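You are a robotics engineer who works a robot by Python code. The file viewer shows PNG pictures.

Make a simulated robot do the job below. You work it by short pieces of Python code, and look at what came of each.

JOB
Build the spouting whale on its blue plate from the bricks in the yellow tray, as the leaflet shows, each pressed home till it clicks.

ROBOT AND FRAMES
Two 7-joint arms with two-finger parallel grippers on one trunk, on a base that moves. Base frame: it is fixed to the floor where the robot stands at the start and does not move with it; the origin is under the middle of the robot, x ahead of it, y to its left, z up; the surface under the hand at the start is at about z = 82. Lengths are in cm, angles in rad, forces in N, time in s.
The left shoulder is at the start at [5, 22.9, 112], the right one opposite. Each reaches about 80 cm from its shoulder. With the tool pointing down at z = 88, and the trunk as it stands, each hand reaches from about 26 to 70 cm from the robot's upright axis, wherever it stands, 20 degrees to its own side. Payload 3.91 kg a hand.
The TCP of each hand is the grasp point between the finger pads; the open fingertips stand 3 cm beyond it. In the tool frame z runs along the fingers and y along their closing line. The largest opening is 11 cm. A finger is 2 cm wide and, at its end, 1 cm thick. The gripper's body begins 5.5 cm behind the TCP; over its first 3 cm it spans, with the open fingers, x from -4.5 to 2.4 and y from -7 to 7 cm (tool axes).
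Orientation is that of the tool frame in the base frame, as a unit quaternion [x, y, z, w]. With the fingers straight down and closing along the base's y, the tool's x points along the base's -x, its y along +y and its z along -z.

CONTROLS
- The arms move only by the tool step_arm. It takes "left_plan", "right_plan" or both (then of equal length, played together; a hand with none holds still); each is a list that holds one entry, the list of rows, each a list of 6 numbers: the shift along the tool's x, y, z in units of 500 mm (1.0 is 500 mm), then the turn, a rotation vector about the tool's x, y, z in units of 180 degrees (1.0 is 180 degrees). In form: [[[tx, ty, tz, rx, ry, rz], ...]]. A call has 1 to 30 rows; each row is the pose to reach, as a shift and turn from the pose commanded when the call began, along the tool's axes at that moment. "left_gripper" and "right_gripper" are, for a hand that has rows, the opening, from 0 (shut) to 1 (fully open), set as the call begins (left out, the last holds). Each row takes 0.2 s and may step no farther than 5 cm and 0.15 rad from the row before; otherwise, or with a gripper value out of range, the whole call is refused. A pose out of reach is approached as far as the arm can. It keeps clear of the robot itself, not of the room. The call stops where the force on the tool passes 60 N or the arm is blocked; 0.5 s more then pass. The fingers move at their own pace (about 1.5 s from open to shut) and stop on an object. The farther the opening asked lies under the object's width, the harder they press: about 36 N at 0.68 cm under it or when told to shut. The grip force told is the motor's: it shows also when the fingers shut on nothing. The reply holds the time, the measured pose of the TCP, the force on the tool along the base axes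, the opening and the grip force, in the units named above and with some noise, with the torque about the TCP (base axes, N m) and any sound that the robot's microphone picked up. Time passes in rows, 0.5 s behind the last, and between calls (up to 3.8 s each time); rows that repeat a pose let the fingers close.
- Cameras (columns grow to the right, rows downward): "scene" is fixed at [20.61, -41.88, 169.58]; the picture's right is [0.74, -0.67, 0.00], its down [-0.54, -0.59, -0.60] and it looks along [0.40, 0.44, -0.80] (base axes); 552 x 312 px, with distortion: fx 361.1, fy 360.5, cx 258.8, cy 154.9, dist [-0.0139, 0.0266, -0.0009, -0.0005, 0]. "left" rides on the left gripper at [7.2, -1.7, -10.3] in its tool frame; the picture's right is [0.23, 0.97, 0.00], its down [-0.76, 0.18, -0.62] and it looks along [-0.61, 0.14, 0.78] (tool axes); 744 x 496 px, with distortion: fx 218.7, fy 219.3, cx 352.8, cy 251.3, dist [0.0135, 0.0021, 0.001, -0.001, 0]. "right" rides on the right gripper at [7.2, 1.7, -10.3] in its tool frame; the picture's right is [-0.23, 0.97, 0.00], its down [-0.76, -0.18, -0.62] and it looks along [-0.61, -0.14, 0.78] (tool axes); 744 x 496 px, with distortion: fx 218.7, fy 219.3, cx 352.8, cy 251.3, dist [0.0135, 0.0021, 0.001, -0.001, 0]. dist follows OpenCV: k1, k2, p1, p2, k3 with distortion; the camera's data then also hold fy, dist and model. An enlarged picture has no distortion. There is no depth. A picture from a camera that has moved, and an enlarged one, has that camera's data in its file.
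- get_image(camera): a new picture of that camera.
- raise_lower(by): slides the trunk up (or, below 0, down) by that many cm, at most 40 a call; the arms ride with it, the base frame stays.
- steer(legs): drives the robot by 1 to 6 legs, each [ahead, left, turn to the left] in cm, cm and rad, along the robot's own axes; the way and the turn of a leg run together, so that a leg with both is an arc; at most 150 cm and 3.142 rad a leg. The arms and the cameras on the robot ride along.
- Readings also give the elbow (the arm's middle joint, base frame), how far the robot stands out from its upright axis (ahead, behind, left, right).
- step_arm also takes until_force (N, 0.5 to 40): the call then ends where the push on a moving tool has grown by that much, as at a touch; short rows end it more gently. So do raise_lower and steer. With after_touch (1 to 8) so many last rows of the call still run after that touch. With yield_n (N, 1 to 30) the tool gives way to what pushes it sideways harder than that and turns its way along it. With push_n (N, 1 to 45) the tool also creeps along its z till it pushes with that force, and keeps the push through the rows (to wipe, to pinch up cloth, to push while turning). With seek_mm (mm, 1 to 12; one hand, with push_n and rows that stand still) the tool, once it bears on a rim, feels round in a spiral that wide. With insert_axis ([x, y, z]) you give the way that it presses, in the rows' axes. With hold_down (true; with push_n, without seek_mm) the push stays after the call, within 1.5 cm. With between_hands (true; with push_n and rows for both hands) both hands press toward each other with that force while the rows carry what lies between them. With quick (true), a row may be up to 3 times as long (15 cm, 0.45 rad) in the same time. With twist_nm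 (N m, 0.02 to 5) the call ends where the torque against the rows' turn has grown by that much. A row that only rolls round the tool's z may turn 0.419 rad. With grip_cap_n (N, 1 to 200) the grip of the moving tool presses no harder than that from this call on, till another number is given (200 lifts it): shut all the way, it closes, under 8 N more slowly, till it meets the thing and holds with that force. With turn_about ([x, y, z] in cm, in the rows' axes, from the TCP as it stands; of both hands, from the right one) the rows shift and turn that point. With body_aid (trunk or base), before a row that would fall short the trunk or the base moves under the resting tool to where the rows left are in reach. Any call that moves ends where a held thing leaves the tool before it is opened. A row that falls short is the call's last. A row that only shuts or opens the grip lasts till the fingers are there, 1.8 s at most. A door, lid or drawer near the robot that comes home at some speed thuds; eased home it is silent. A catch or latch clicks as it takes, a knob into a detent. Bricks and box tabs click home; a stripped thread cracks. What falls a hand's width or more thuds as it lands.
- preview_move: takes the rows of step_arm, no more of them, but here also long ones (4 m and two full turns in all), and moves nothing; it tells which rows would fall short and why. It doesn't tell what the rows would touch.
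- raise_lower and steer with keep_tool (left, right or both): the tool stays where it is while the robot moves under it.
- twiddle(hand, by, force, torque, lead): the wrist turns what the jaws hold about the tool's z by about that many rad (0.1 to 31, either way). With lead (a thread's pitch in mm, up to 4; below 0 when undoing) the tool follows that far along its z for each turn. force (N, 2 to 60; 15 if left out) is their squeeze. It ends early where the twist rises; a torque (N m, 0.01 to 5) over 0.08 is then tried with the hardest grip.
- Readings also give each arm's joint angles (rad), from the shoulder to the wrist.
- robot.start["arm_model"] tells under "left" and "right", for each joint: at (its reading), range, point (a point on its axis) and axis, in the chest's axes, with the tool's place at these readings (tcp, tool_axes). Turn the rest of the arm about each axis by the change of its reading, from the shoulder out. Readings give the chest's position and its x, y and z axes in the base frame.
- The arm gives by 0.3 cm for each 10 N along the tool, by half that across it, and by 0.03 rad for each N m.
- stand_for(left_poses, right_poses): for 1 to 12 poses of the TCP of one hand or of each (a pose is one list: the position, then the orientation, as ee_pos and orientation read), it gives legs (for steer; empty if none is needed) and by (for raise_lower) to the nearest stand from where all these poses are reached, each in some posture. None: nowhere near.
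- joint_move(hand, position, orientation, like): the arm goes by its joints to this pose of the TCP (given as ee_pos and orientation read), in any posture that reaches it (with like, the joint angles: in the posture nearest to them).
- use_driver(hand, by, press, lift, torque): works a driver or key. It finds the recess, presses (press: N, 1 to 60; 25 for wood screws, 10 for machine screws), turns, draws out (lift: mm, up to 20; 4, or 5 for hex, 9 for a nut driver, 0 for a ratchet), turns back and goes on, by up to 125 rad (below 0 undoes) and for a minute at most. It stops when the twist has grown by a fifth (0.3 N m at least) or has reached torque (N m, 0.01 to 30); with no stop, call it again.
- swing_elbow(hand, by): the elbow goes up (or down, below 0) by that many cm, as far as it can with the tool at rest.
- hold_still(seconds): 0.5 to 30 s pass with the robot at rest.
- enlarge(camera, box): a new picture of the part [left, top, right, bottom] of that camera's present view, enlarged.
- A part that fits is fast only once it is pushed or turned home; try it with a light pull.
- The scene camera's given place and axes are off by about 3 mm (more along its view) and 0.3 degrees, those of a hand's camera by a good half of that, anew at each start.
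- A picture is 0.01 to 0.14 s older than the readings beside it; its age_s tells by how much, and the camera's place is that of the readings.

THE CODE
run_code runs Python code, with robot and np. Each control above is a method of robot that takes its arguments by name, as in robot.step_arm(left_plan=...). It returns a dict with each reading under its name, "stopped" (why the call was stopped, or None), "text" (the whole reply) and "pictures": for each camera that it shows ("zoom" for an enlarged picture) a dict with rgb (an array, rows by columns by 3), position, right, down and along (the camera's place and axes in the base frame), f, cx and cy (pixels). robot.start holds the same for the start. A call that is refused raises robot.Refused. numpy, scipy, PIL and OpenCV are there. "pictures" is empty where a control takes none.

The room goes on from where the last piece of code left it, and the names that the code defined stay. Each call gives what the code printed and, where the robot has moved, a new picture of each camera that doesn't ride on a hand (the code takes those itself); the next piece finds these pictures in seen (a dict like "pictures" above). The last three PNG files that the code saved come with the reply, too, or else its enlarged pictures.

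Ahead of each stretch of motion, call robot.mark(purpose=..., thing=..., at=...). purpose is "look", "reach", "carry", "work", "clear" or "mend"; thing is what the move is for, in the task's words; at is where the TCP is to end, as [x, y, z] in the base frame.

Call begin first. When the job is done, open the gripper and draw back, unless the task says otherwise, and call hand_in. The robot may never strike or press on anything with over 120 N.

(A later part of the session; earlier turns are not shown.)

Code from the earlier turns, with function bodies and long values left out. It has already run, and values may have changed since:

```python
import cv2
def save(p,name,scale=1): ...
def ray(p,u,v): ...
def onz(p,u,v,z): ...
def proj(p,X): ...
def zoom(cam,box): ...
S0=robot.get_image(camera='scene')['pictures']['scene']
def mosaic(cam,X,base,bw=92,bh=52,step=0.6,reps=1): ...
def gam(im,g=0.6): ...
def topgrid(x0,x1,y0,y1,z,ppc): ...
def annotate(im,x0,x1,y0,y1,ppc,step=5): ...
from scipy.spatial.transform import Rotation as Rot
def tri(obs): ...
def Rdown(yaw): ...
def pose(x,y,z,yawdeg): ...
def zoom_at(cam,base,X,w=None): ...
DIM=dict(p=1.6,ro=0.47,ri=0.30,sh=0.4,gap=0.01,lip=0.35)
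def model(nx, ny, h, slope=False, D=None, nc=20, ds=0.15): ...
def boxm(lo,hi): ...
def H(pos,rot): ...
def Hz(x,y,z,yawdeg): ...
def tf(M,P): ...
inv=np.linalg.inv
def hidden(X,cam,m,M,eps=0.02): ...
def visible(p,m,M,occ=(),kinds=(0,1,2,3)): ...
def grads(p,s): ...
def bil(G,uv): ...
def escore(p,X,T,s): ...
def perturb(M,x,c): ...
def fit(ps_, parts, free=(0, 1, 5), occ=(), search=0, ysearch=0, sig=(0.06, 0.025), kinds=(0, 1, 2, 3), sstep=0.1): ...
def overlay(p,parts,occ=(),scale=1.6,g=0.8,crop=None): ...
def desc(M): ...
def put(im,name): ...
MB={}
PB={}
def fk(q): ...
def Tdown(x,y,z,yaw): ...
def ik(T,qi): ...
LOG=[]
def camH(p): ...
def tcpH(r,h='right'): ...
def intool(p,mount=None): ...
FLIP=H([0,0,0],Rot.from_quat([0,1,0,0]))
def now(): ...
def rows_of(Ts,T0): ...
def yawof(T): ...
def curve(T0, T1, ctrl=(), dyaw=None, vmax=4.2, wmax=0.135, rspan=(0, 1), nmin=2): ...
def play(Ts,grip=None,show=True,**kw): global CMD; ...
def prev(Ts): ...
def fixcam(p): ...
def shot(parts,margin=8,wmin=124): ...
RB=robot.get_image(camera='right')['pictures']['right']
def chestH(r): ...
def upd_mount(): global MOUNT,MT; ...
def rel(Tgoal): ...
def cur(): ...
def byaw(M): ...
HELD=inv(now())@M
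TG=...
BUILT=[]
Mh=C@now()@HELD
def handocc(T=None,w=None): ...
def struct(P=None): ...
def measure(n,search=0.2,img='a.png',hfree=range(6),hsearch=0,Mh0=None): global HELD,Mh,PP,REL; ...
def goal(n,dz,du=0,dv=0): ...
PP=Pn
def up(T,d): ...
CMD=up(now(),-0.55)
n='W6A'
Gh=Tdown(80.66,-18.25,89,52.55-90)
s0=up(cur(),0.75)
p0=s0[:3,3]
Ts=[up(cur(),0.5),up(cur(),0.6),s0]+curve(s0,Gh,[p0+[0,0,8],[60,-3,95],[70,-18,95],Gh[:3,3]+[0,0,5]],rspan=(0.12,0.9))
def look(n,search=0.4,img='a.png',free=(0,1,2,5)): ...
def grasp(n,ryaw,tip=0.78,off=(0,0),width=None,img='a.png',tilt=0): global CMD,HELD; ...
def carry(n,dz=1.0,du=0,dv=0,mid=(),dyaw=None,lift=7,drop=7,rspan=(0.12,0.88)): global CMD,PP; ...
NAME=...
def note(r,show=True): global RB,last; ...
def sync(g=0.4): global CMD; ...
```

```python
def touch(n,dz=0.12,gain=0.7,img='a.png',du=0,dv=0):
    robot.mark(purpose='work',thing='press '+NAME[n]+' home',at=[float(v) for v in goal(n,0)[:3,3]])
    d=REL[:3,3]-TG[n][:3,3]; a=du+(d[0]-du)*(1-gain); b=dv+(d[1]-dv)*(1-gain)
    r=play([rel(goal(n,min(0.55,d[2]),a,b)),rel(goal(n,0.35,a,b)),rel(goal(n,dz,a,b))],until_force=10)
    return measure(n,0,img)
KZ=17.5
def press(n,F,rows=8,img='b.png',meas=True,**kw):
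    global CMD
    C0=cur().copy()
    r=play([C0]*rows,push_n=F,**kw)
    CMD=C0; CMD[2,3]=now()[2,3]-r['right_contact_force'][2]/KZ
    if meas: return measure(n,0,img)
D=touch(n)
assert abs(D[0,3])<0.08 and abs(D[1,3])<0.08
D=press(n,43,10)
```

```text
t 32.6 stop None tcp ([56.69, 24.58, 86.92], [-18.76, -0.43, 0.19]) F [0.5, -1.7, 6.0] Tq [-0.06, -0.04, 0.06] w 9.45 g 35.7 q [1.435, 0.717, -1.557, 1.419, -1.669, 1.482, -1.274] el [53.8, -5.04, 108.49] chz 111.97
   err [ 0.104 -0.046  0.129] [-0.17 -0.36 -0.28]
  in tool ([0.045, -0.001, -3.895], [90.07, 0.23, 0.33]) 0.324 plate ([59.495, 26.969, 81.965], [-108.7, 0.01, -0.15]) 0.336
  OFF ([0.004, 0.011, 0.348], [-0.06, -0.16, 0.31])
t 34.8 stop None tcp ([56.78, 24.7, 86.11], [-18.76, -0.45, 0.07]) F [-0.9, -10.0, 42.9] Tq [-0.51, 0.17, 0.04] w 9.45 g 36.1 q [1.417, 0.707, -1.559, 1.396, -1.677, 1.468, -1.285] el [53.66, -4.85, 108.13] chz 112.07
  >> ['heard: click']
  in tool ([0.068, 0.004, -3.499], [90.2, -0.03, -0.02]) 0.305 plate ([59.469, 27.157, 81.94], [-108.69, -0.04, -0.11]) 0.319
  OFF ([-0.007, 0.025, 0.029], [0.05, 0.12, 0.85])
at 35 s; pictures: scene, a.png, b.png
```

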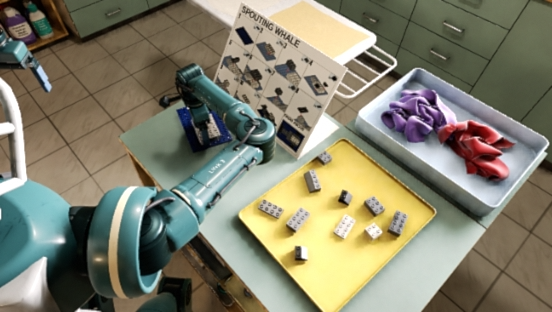

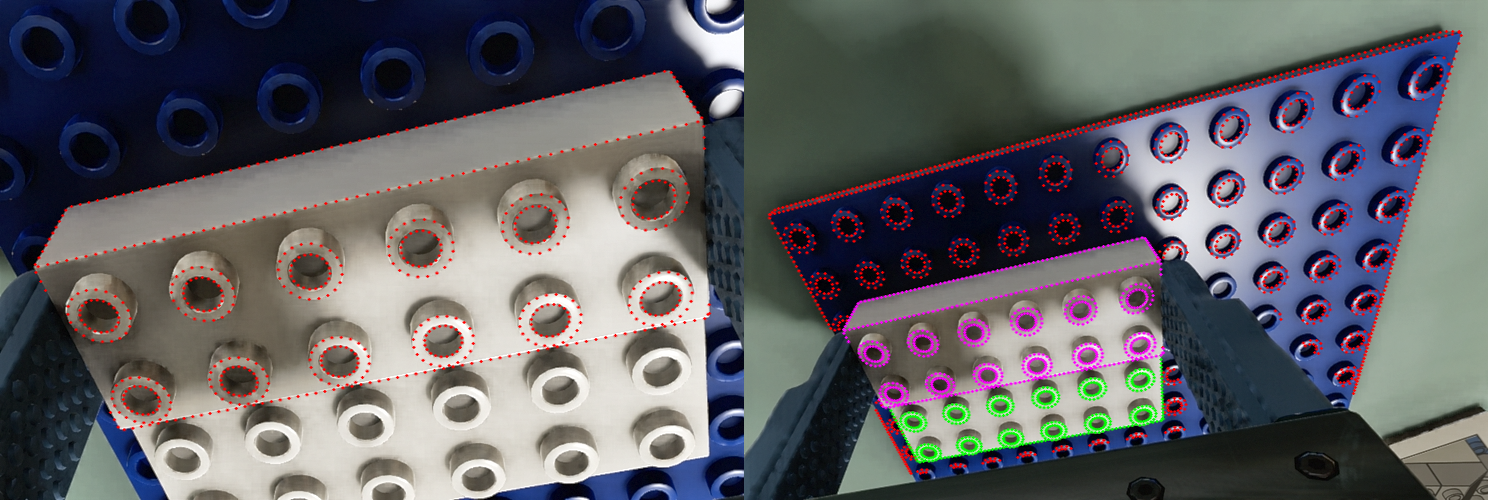

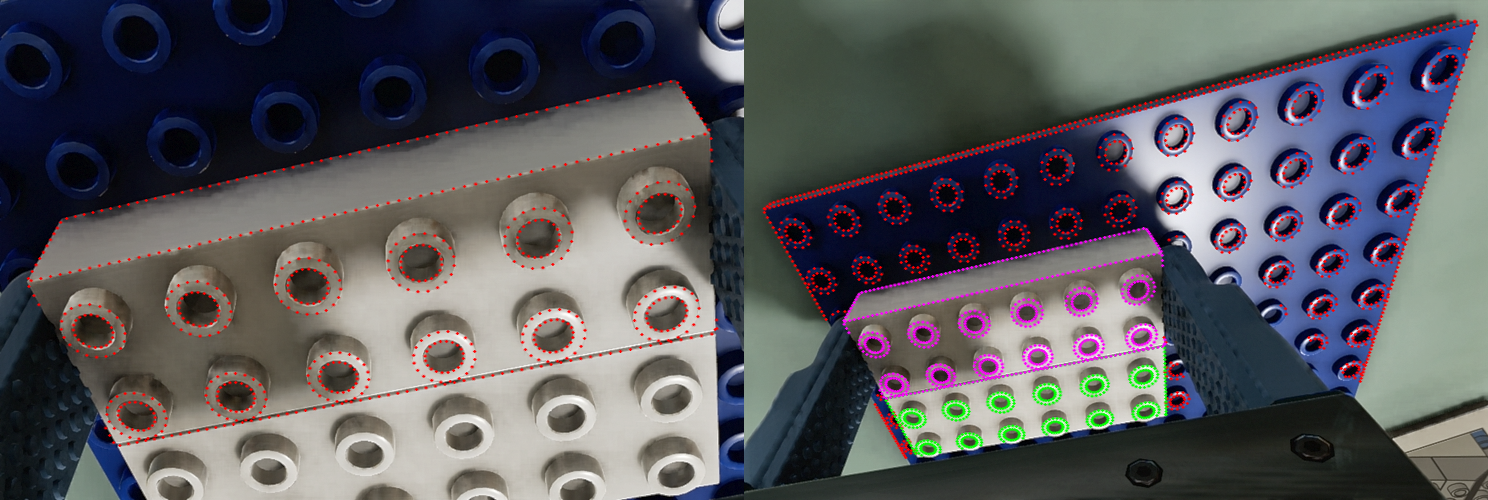

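```python
def unload(n,extra=0.12):
    d=max(0,last['right_contact_force'][2])/KZ+extra; C0=cur().copy()
    robot.mark(purpose='clear',thing=NAME[n],at=[float(v) for v in up(now(),4)[:3,3]])
    k=3 if d>1.2 else 2
    return play([up(C0,d*f) for f in ([0.45,0.85,1] if k==3 else [0.7,1])])
def leave_to(n,ryaw,grip,mid,hz=7.0,dyaw=None,off=(0,0),lift=8,drop=5,rspan=(0.14,0.9),grip2=None,Gh=None):
    global CMD
    sync(0.2)
    c=tf(PB[n],[off[0],off[1],0])
    if Gh is None: Gh=Tdown(c[0],c[1],82.3+hz,byaw(PB[n])+ryaw)
    C0=cur().copy(); p0=C0[:3,3]
    Ts=curve(C0,Gh,[p0+[0,0,lift/2],p0+[0,0,lift]]+list(mid)+[Gh[:3,3]+[0,0,drop]],rspan=rspan,dyaw=dyaw)
    t=robot.preview_move(right_plan=rows_of(Ts if len(Ts)<=30 else Ts[::-2][::-1],C0))['text']; assert 'every row' in t,t
    if grip2 is None:
        robot.mark(purpose='reach',thing=NAME[n],at=[float(c[0]),float(c[1]),86.1])
        return play([C0]+Ts,grip=grip/11)
    play([C0,up(C0,0.8),up(C0,2.4)],grip=grip/11,show=False); C1=cur().copy()
    Ts=curve(C1,Gh,[p0+[0,0,lift]]+list(mid)+[Gh[:3,3]+[0,0,drop]],rspan=(0.08,rspan[1]),dyaw=dyaw)
    robot.mark(purpose='reach',thing=NAME[n],at=[float(c[0]),float(c[1]),86.1])
    return play(Ts,grip=grip2/11)
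def check_scene(img='c.png',per=True):
    global PP
    P0=Hz(PP[0,3]+SOFF[0],PP[1,3]+SOFF[1],81.98,byaw(PP)); z=zoom_at('scene',S0,tf(P0,[0,0,2]),100)
    C,s=fit([z],struct(P0),search=0.5,ysearch=2); P1=C@P0; print('  scene plate',desc(P1),round(s,3))
    put(np.vstack([overlay(z,struct(P1),scale=2.2),cv2.resize(gam(z['rgb'],0.8),None,fx=2.2,fy=2.2,interpolation=cv2.INTER_CUBIC)]),img); return P1
SOFF=np.zeros(2)
r=unload(n); assert r['right_contact_force'][2]<4
BUILT.append('W6A')
n='G3'; PB[n][:2,3]+=[0.25,-0.15]
leave_to(n,-180,11,[[59,-2,95],[68,-22,95]],grip2=5.2)
look(n); P1=check_scene()
```

```text
t 35.9 stop None tcp ([56.88, 24.67, 86.37], [-18.87, -0.36, -0.06]) F [-0.8, -0.2, -1.1] Tq [0.0, 0.01, -0.02] w 9.45 g 35.9 q [1.424, 0.716, -1.555, 1.415, -1.672, 1.477, -1.278] el [53.98, -4.66, 108.25] chz 111.95
   err [0.119 0.143 0.177] [-0.25 -0.12 -0.17]
t 41.5 stop None tcp ([75.31, -27.87, 89.08], [-102.5, 0.09, 0.07]) F [0.5, -0.6, 0.0] Tq [0.01, -0.02, 0.03] w 5.25 g 0.1 q [1.388, 1.663, -1.564, 1.04, -1.464, 1.426, -1.152] el [45.61, -32.06, 112.2] chz 111.96
   err [-0.319 -0.247 -0.179] [-0.06 -0.12 -0.01]
   G3 ([75.523, -28.173, 82.362], [77.95, 0.0, 0.0]) 0.353 in tool ([-0.146, 0.285, -6.759], [-179.56, -0.04, 0.13])
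  scene plate ([59.309, 27.413, 81.98], [-109.03, 0.0, 0.0]) 0.325
at 41 s; pictures: scene, a.png, c.png
```

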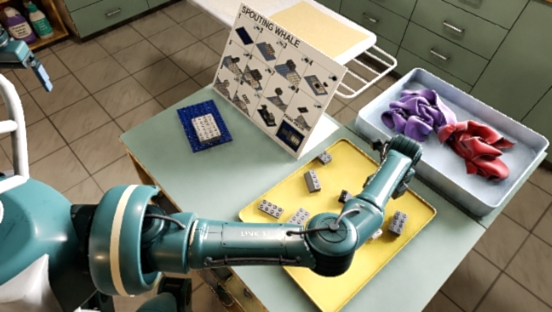

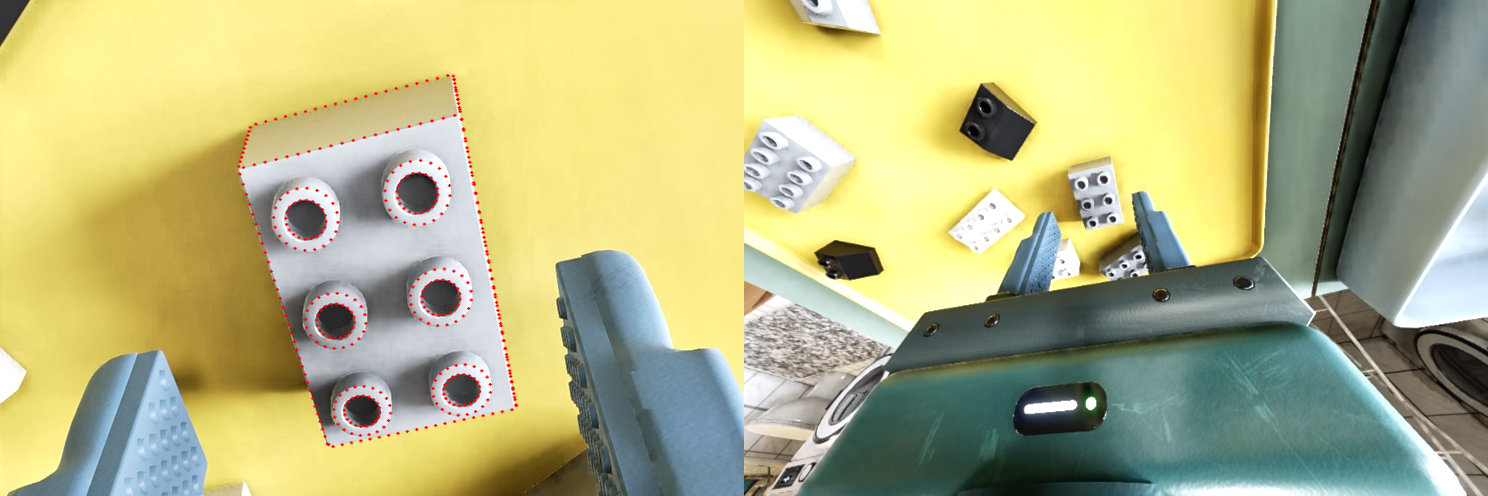

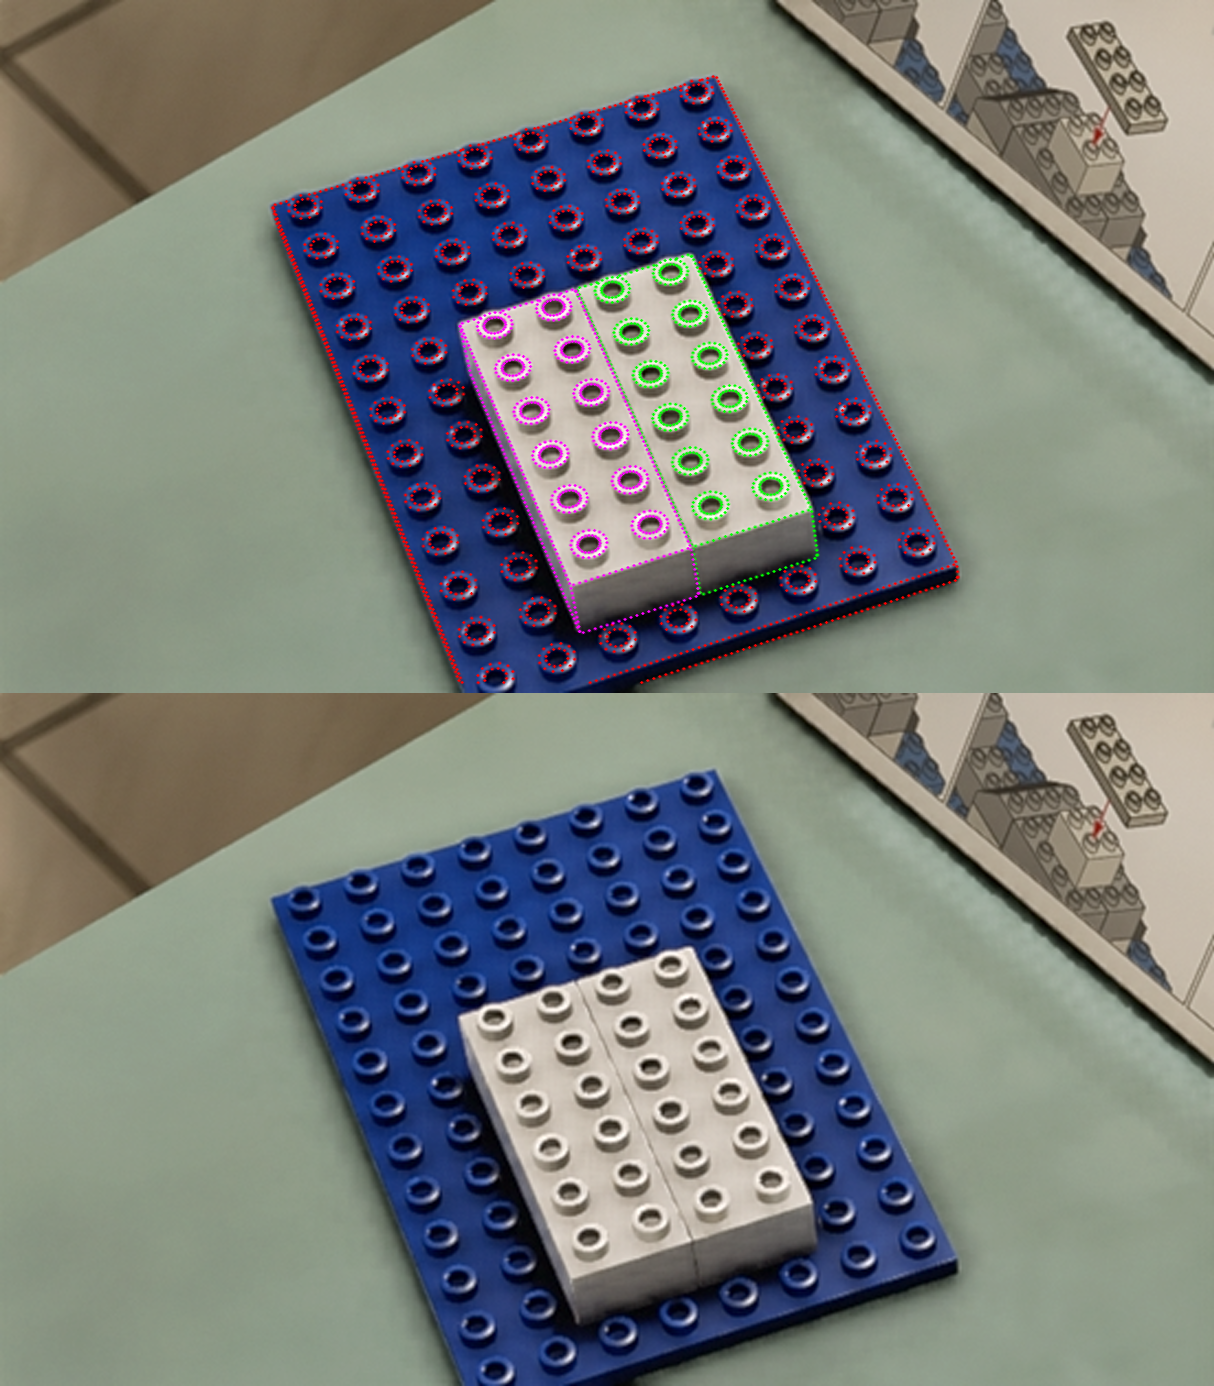

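```python
SOFF=np.array([-0.2,0.2])
def from_scene(P1):
    global PP
    PP=Hz(P1[0,3]-SOFF[0],P1[1,3]-SOFF[1],81.98,byaw(P1)+0.25)
def grasp(n,ryaw,tip=0.8,off=(0,0),width=None,img='a.png',tilt=0):
    global HELD
    sync(); c=tf(PB[n],[off[0],off[1],tip])
    G=Tdown(c[0],c[1],c[2],byaw(PB[n])+ryaw-0.15)@H([0,0,0],Rot.from_euler('y',tilt,degrees=True))@H([0,0,-3],Rot.identity())
    r=play(curve(cur(),rel(G),vmax=1.5),show=False)
    print('  down F',r['right_contact_force'],r['stopped'],(now()[:3,3]-G[:3,3]).round(2))
    assert not r['stopped'] and abs(r['right_contact_force'][2])<4
    r=play([cur()],grip=0,show=False); print('  grip',r['right_width'],r['right_grasp_force'],r['right_contact_force'])
    look(n,0.3,img,free=range(6)); HELD=inv(now())@PB[n]
    if width: assert abs(r['right_width']-width+0.17)<0.2
def carry(n,dz=1.0,du=0,dv=0,mid=(),dyaw=None,lift=7,drop=7,rspan=(0.12,0.85)):
    sync()
    Gh=goal(n,dz,du,dv); p0=cur()[:3,3]; print('  goal yaw',round(yawof(Gh),1),'from',round(yawof(cur()),1))
    Ts=curve(cur(),Gh,[p0+[0,0,lift/2],p0+[0,0,lift]]+list(mid)+[Gh[:3,3]+[0,0,drop],Gh[:3,3]+[0,0,drop/3]],rspan=rspan,dyaw=dyaw)
    t=robot.preview_move(right_plan=rows_of(Ts if len(Ts)<=30 else Ts[::-2][::-1],cur()))['text']; assert 'every row' in t,t
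    robot.mark(purpose='carry',thing=NAME[n]+' to the blue plate',at=[float(v) for v in goal(n,0)[:3,3]])
    return play(Ts)
def lower(n,du=0,dv=0,dz=0.7,img='a.png'):
    sync(); d=REL[:3,3]-TG[n][:3,3]; zs=np.linspace(d[2],dz,max(3,int(np.ceil((d[2]-dz)/0.7))+1))[1:]
    Ts=[rel(goal(n,z,du*(1 if k<len(zs)-1 else 0.3),dv*(1 if k<len(zs)-1 else 0.3))) for k,z in enumerate(zs)]
    r=play(Ts,until_force=6); return measure(n,0.2,img)
from_scene(P1)
grasp(n,-180,width=3.2)
carry(n,dz=1.7,du=-0.8,mid=[[66,-17,95],[58,2,95]],drop=6.5)
D=measure(n,0.4,'b.png')
```

```text
down F [-0.5, -0.7, 0.4] None [0.05 0.12 0.02]
  grip 3.06 36.2 [0.0, 0.0, 0.0]
   G3 ([75.586, -28.041, 82.413], [77.67, -0.31, 0.27]) 0.333 in tool ([-0.015, 0.016, -3.793], [-179.93, -0.21, 0.36])
  goal yaw -108.8 from -102.3
t 48.4 stop None tcp ([61.07, 31.89, 88.2], [-108.97, -0.29, 0.21]) F [0.5, 0.0, 0.4] Tq [0.0, -0.01, -0.01] w 3.06 g 36.0 q [1.468, 0.414, -1.527, 0.866, -1.648, 1.517, 0.044] el [50.66, 4.23, 109.16] chz 112.11
   err [-0.004 -0.105  0.213] [-0.13  0.2  -0.09]
  in tool ([0.003, -0.002, -3.806], [179.91, 0.15, 0.21]) 0.311 plate ([59.361, 26.936, 82.019], [-108.63, 0.03, -0.21]) 0.296
  OFF ([-0.981, 0.057, 1.859], [-0.4, -0.58, 0.21])
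at 48 s; pictures: scene, a.png, b.png
```

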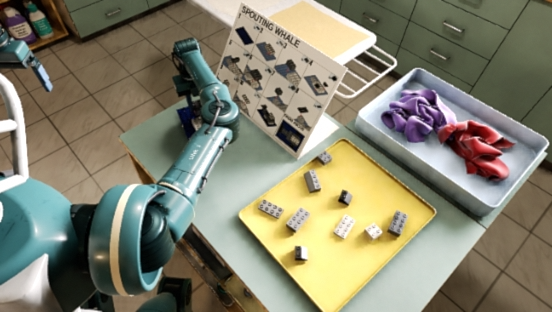

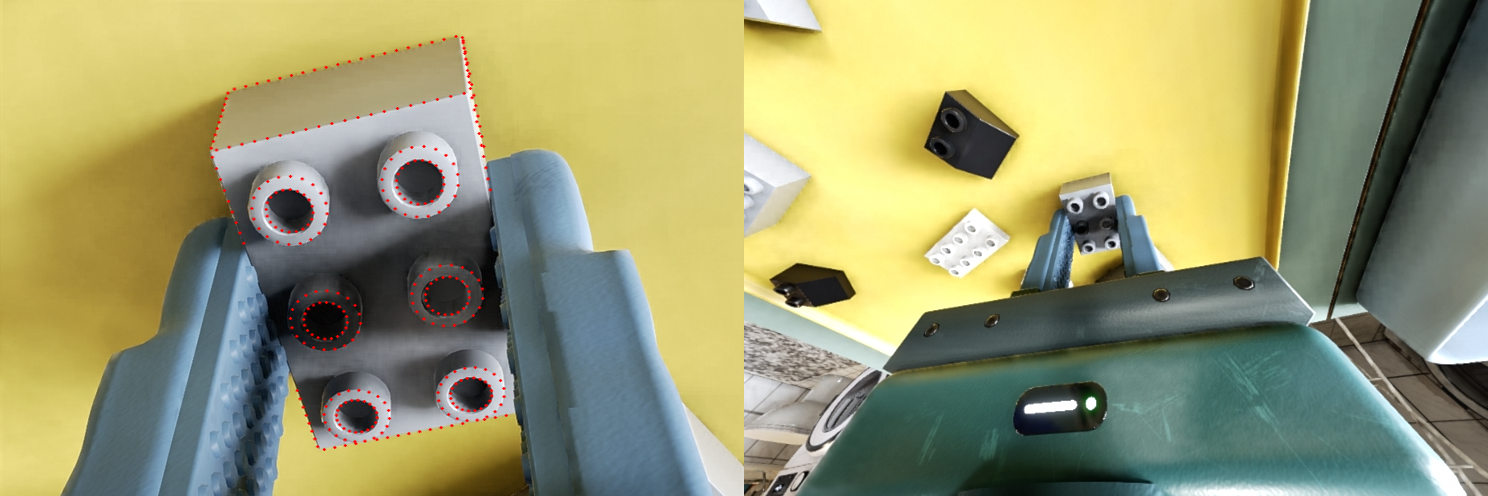

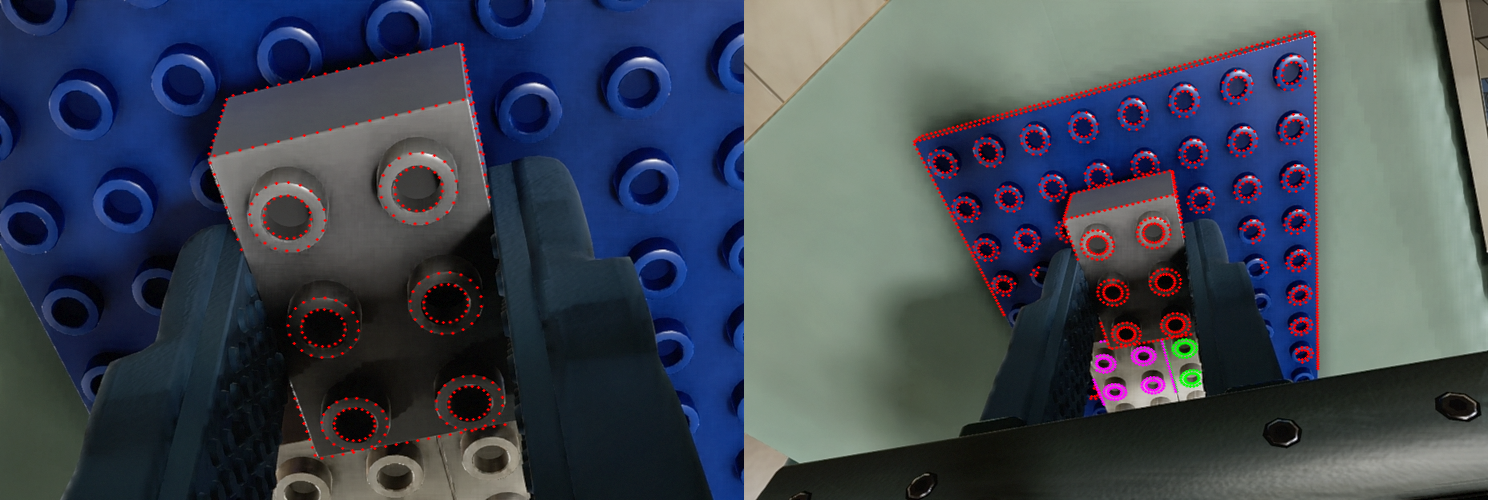

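```python
D=lower(n,du=-0.25,img=None)
assert last['stopped'] is None
D=touch(n)
assert abs(D[0,3])<0.08 and abs(D[1,3])<0.08
D=press(n,28,8)
```

```text
t 49.3 stop None tcp ([60.86, 31.02, 87.26], [-108.55, 0.41, 0.01]) F [0.4, -1.2, -0.5] Tq [0.01, -0.01, -0.02] w 3.06 g 36.2 q [1.445, 0.463, -1.529, 0.944, -1.655, 1.487, 0.066] el [51.49, 2.34, 108.45] chz 112.11
   err [ 0.091 -0.041 -0.008] [-0.04  0.07 -0.01]
  in tool ([0.005, 0.001, -3.8], [179.97, 0.26, 0.15]) 0.318 plate ([59.322, 26.873, 81.967], [-108.64, -0.01, -0.14]) 0.3
  OFF ([-0.136, 0.122, 0.753], [0.11, -0.01, 0.02])
t 50.3 stop None tcp ([60.64, 31.0, 86.84], [-108.55, 0.53, 0.24]) F [2.4, -0.2, 5.6] Tq [-0.09, -0.07, -0.04] w 3.06 g 35.3 q [1.438, 0.468, -1.531, 0.962, -1.662, 1.475, 0.08] el [51.36, 2.11, 108.4] chz 112.12
   err [-0.082 -0.015  0.218] [ 0.24 -0.3   0.11]
  in tool ([0.006, 0.003, -3.818], [179.98, 0.12, 0.06]) 0.305 plate ([59.24, 26.95, 81.952], [-108.35, -0.02, -0.21]) 0.3
  OFF ([0.012, 0.004, 0.343], [-0.16, 0.52, 0.42])
t 52.1 stop None tcp ([60.61, 31.07, 86.38], [-108.39, 0.76, 0.12]) F [0.0, -4.8, 28.4] Tq [-0.25, 0.11, -0.01] w 3.06 g 35.9 q [1.429, 0.461, -1.531, 0.942, -1.663, 1.466, 0.068] el [51.47, 2.66, 108.44] chz 112.13
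  >> ['heard: click']
  in tool ([0.026, 0.005, -3.752], [-179.92, 1.41, 0.2]) 0.312 plate ([59.238, 27.054, 81.935], [-108.37, 0.22, -0.17]) 0.296
  OFF ([0.017, 0.004, 0.053], [-0.08, -0.86, 0.13])
at 52 s; pictures: scene, a.png, b.png
```

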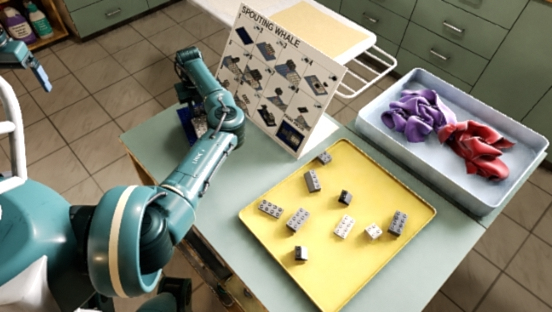

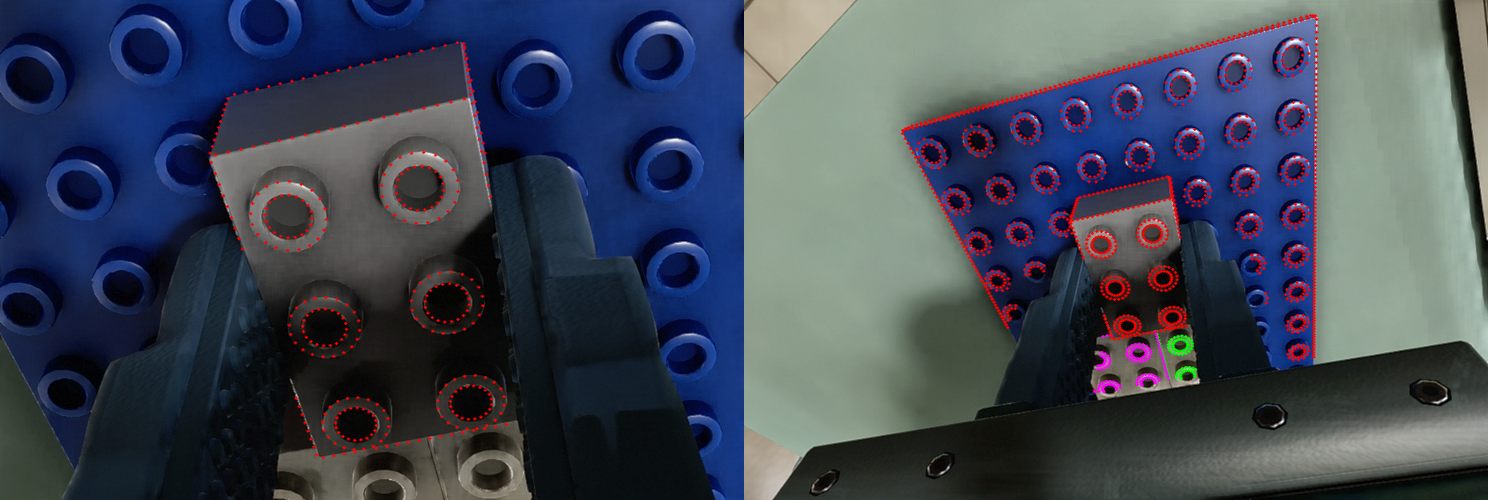

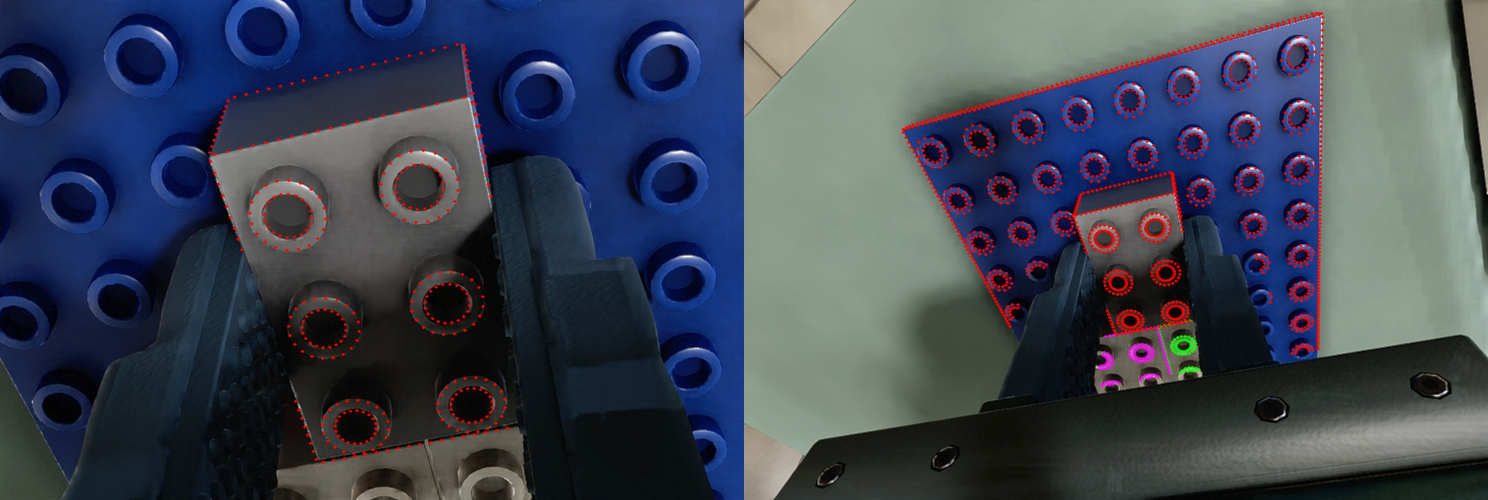

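```python
r=unload(n,0.05); assert r['right_contact_force'][2]<4
BUILT.append('G3')
n='KA'; PB[n][:2,3]+=[0.3,-0.2]
leave_to(n,-90,5.2,[[58,2,95],[65,-17,95]])
look(n); P1=check_scene()
```

```text
t 53.0 stop None tcp ([60.6, 30.84, 86.47], [-108.39, 0.69, 0.22]) F [0.6, 0.7, 0.9] Tq [0.12, -0.13, 0.03] w 3.06 g 35.9 q [1.433, 0.471, -1.531, 0.967, -1.663, 1.47, 0.08] el [51.23, 2.52, 108.5] chz 112.17
   err [-0.041 -0.039 -0.032] [ 0.2  -0.18  0.21]
t 58.3 stop None tcp ([72.05, -20.72, 89.22], [-67.82, 0.13, 0.19]) F [-0.4, 0.0, 0.1] Tq [-0.04, 0.0, 0.02] w 5.26 g 0.0 q [1.421, 1.703, -1.569, 1.358, -1.518, 1.429, -1.475] el [44.8, -32.86, 112.46] chz 112.05
   err [ 0.034 -0.033  0.068] [-0.06 -0.01 -0.07]
   KA ([71.885, -21.239, 82.37], [21.75, 0.0, 0.0]) 0.307 in tool ([0.084, -0.197, -6.999], [89.66, -0.01, 0.06])
  scene plate ([59.241, 27.367, 81.98], [-108.64, 0.0, 0.0]) 0.327
at 58 s; pictures: scene, a.png, c.png
```

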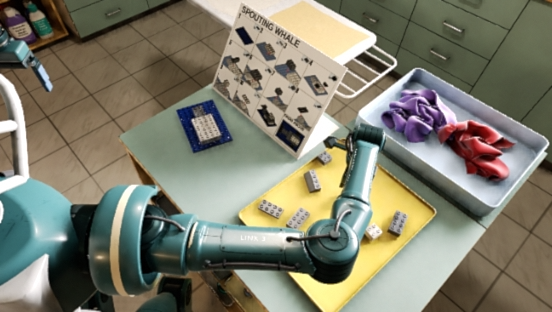

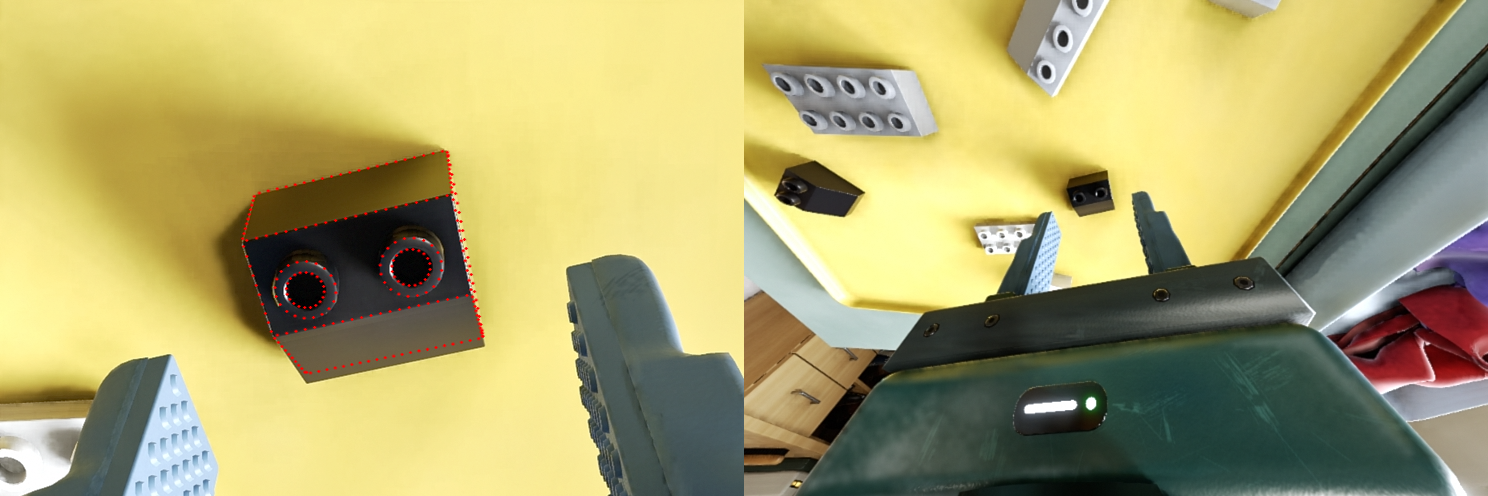

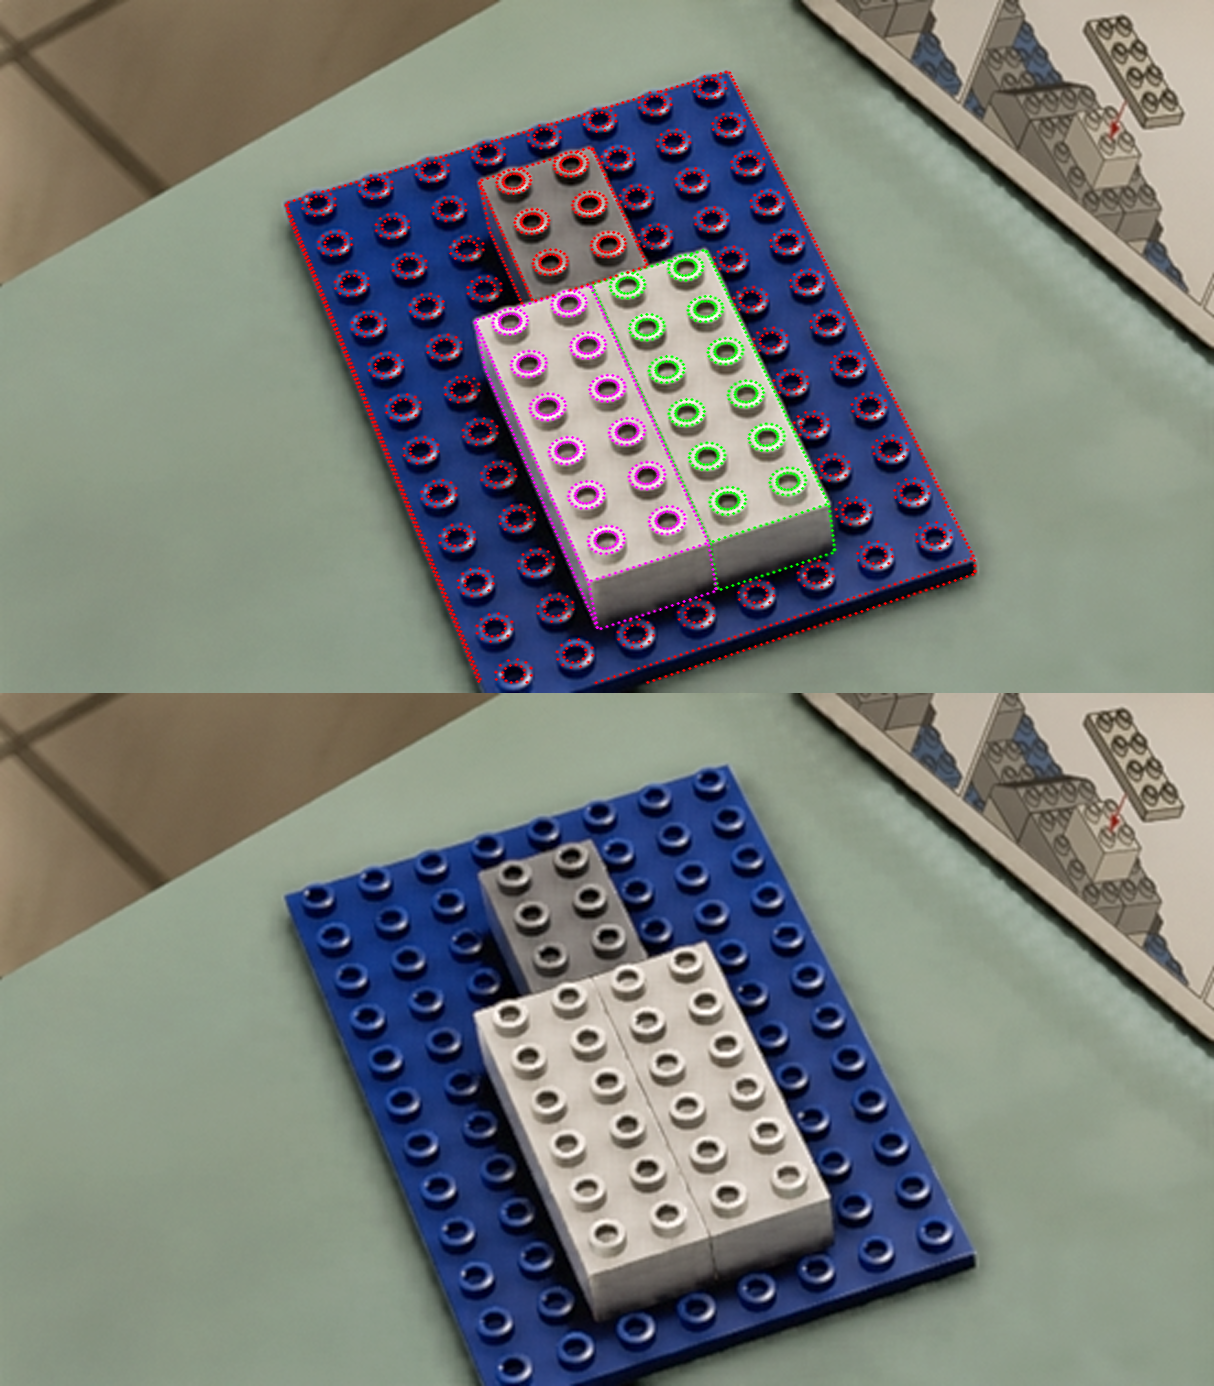

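```python
z=shot([(MB['KA'],PB['KA'])]); zk=shot([(MB['KB'],PB['KB'])]); zg=zoom_at('scene',S0,PB['GS'][:3,3])
for lip in [0.35,0.45,0.5,0.55,0.6,0.65,0.7]:
    D_=dict(DIM); D_['lip']=lip; m=model(2,2,1.92,1,D=D_); m4=model(4,2,1.92,1,D=D_)
    C,s=fit([z],[(m,PB['KA'])],free=(0,1,2,5),sig=(0.04,0.02)); C2,s2=fit([zg],[(m4,PB['GS'])],sig=(0.025,))
    print(lip,desc(C@PB['KA']),round(s,4),round(s2,4))
put(np.hstack([gam(z['rgb'],0.6),gam(zk['rgb'],0.6)]),'a.png')
```

```text
0.35 ([71.881, -21.249, 82.363], [21.7, 0.0, 0.0]) 0.2995 0.2976
0.45 ([71.88, -21.245, 82.372], [21.69, 0.0, 0.0]) 0.3026 0.3033
0.5 ([71.88, -21.245, 82.372], [21.7, 0.0, 0.0]) 0.3058 0.3057
0.55 ([71.882, -21.236, 82.4], [21.81, 0.0, 0.0]) 0.3104 0.3077
0.6 ([71.885, -21.217, 82.449], [21.95, 0.0, 0.0]) 0.325 0.3092
0.65 ([71.885, -21.237, 82.394], [21.94, 0.0, 0.0]) 0.3363 0.3098
0.7 ([71.89, -21.246, 82.348], [22.09, 0.0, 0.0]) 0.3404 0.3095
at 58 s; pictures: a.png
```

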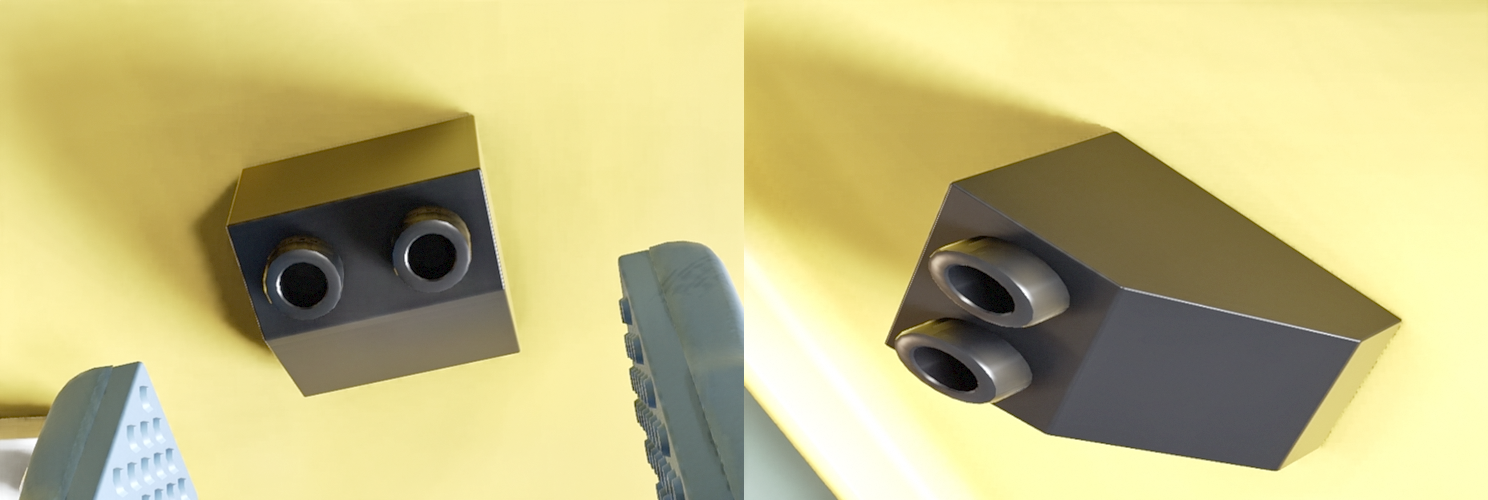

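```python
DIM['lip']=0.68; DIM['ro']=0.46
for k in ('KA','KB'): MB[k]=model(2,2,1.92,1,ds=0.1)
MB['GS']=model(4,2,1.92,1,ds=0.1)
look(n,0.1,None)
def grasp(n,ryaw,tip=0.8,off=(0,0),width=None,img='a.png',tilt=0):
    global HELD
    sync(); c=tf(PB[n],[off[0],off[1],tip])
    G=Tdown(c[0],c[1],c[2],byaw(PB[n])+ryaw-0.05)@H([0,0,0],Rot.from_euler('y',tilt,degrees=True))@H([0,0,-3],Rot.identity())
    r=play(curve(cur(),rel(G),vmax=1.5),show=False)
    print('  down F',r['right_contact_force'],r['stopped'],(now()[:3,3]-G[:3,3]).round(2))
    assert not r['stopped'] and abs(r['right_contact_force'][2])<4
    r=play([cur()],grip=0,show=False); print('  grip',r['right_width'],r['right_grasp_force'],r['right_contact_force'])
    look(n,0.3,img); HELD=inv(now())@PB[n]
    if width: assert abs(r['right_width']-width+0.17)<0.2
KEEP=True
def measure(n,search=0.2,img='a.png',hfree=(0,1,2),hsearch=0,Mh0=None,keep=None):
    global PP,HELD,Mh,REL
    keep=KEEP if keep is None else keep
    Mh=now()@HELD if Mh0 is None else Mh0; ho=handocc()
    z=shot([(MB[n],Mh)]); so=[q for q in struct()[1:]]
    C,s1=fit([z],[(MB[n],Mh)],occ=ho+so,free=hfree,search=hsearch,sig=(0.04,0.02)); M2=C@Mh; slip=inv(PP)[:3,:3]@(M2[:3,3]-Mh[:3,3])
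    if not keep: Mh=M2; HELD=inv(now())@Mh
    zw=shot(struct()); zm=shot([(MB[n],Mh)],wmin=230)
    C,s2=fit([zw,zm],struct(),occ=ho+[(MB[n],Mh)],search=search,free=range(6),sig=(0.05,0.025)); PP=C@PP
    REL=inv(PP)@Mh; D=REL.copy(); D[:3,3]-=TG[n][:3,3]; D[:3,:3]=REL[:3,:3]@TG[n][:3,:3].T
    print('  slip',slip.round(3),round(s1,3),'plate',desc(PP),round(s2,3)); print('  OFF',desc(D))
    if img: put(np.hstack([overlay(z,[(MB[n],Mh)],ho+so,scale=1,g=0.65),overlay(zw,struct()+[(MB[n],Mh)],ho,scale=1,g=0.65)]),img)
    return D
from_scene(P1)
grasp(n,-90,tip=0.75,off=(0,0.12),width=3.2)
carry(n,dz=1.8,dv=0.8,mid=[[65,-14,94],[62,4,94]],drop=6)
D=measure(n,0.4,'b.png')
```

```text
KA ([71.898, -21.269, 82.307], [22.02, 0.0, 0.0]) 0.358 in tool ([0.117, -0.196, -7.062], [89.93, -0.01, 0.06])
  down F [-0.2, -0.1, -0.3] None [-0.05  0.17  0.08]
  grip 3.05 35.8 [-0.6, -0.2, 0.2]
   KA ([71.865, -21.133, 82.384], [22.66, 0.0, 0.0]) 0.339 in tool ([0.139, -0.006, -3.755], [90.52, 0.08, 0.01])
  goal yaw -18.9 from -67.9
t 64.0 stop None tcp ([63.2, 20.85, 88.08], [-18.64, 0.02, 0.11]) F [0.6, 0.0, -0.5] Tq [-0.01, -0.03, 0.02] w 3.05 g 36.4 q [1.426, 0.806, -1.497, 1.306, -1.662, 1.511, -1.484] el [54.25, -7.78, 109.01] chz 112.24
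   err [ 0.323 -0.184 -0.196] [-0.11 -0.19  0.22]
  slip [ 0.02   0.055 -0.1  ] 0.239 plate ([59.628, 26.945, 81.898], [-108.23, -0.12, -0.05]) 0.313
  OFF ([-0.056, 0.916, 1.682], [0.06, 0.07, 0.27])
at 64 s; pictures: scene, a.png, b.png
```

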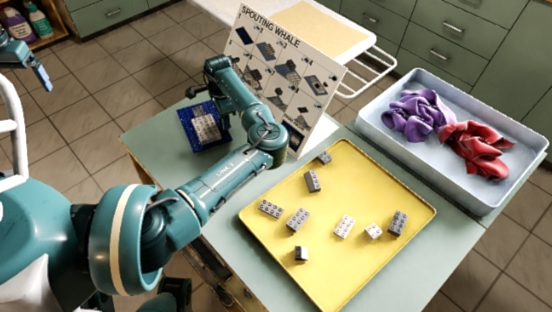

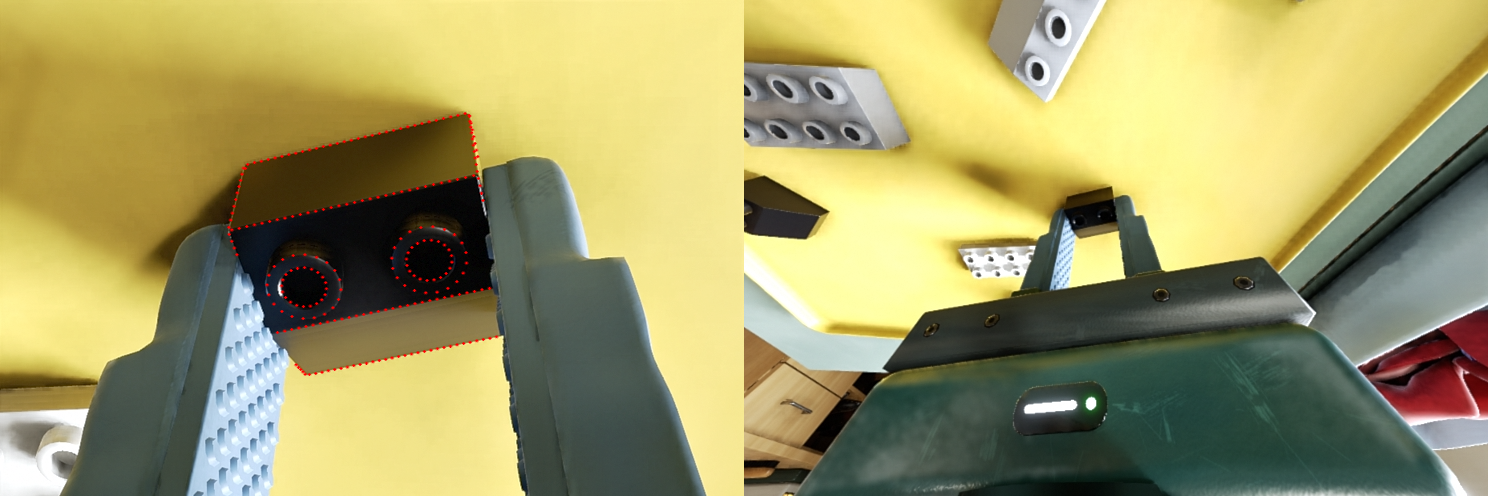

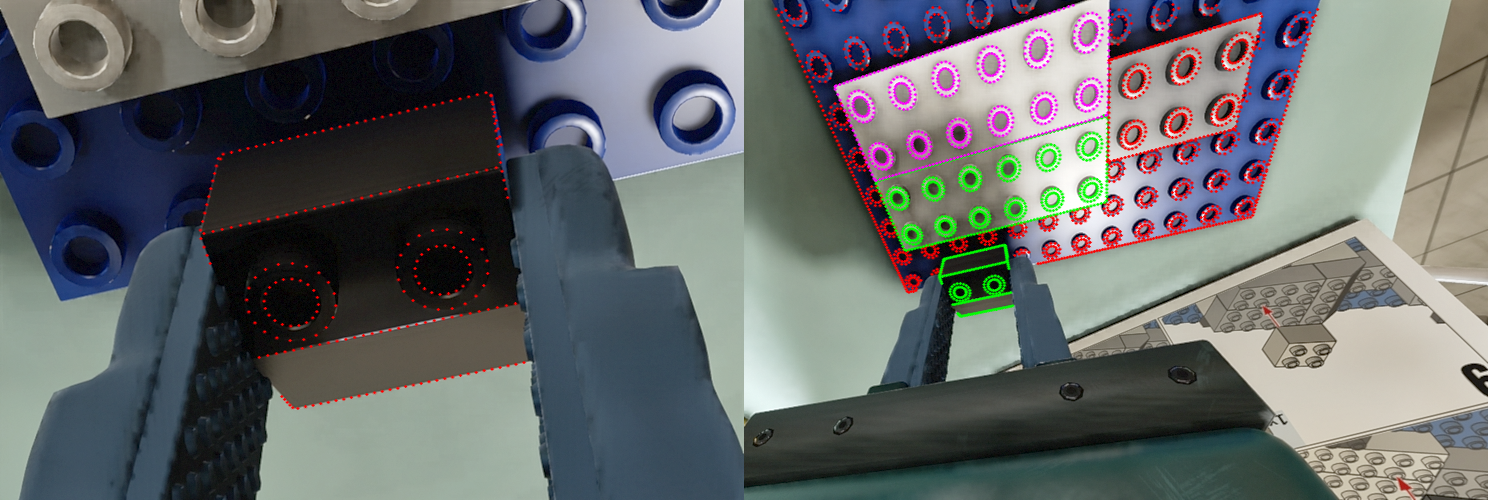

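```python
D=lower(n,dv=0.15,img=None)
assert last['stopped'] is None
D=touch(n,dv=-0.02)
assert abs(D[0,3])<0.08 and abs(D[1,3])<0.08
D=press(n,21,7)
```

```text
t 64.9 stop None tcp ([62.36, 21.11, 87.02], [-18.64, 0.26, 0.19]) F [0.1, -0.6, -0.5] Tq [0.01, 0.01, 0.0] w 3.05 g 36.2 q [1.405, 0.801, -1.501, 1.321, -1.665, 1.491, -1.464] el [54.08, -7.51, 108.61] chz 112.24
   err [0.004 0.153 0.094] [ 0.23 -0.09  0.22]
  slip [ 0.002  0.012 -0.032] 0.255 plate ([59.585, 26.991, 82.046], [-108.18, -0.03, -0.02]) 0.313
  OFF ([-0.133, 0.046, 0.65], [0.04, 0.19, -0.15])
t 65.8 stop None tcp ([62.29, 21.05, 86.7], [-19.0, 0.21, -0.15]) F [0.3, -0.4, 1.4] Tq [0.03, 0.0, 0.03] w 3.05 g 36.1 q [1.4, 0.801, -1.504, 1.323, -1.669, 1.489, -1.456] el [53.95, -7.73, 108.26] chz 112.24
   err [-0.092  0.064  0.249] [ 0.16  0.04 -0.14]
  slip [-0.002 -0.006 -0.007] 0.251 plate ([59.476, 26.969, 82.043], [-108.45, -0.06, -0.03]) 0.313
  OFF ([0.006, 0.048, 0.278], [-0.09, -0.08, -0.08])
t 67.3 stop None tcp ([62.25, 21.3, 86.21], [-19.0, 0.13, 0.09]) F [-0.6, -6.3, 21.3] Tq [-0.2, 0.09, 0.04] w 3.05 g 36.3 q [1.391, 0.794, -1.504, 1.312, -1.674, 1.478, -1.459] el [53.91, -7.59, 107.9] chz 112.21
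  >> ['heard: click']
  slip [-0.004 -0.014  0.005] 0.245 plate ([59.328, 27.064, 81.971], [-108.61, -0.04, -0.16]) 0.317
  OFF ([0.003, 0.047, -0.066], [-0.0, 0.03, 0.09])
at 67 s; pictures: scene, a.png, b.png
```

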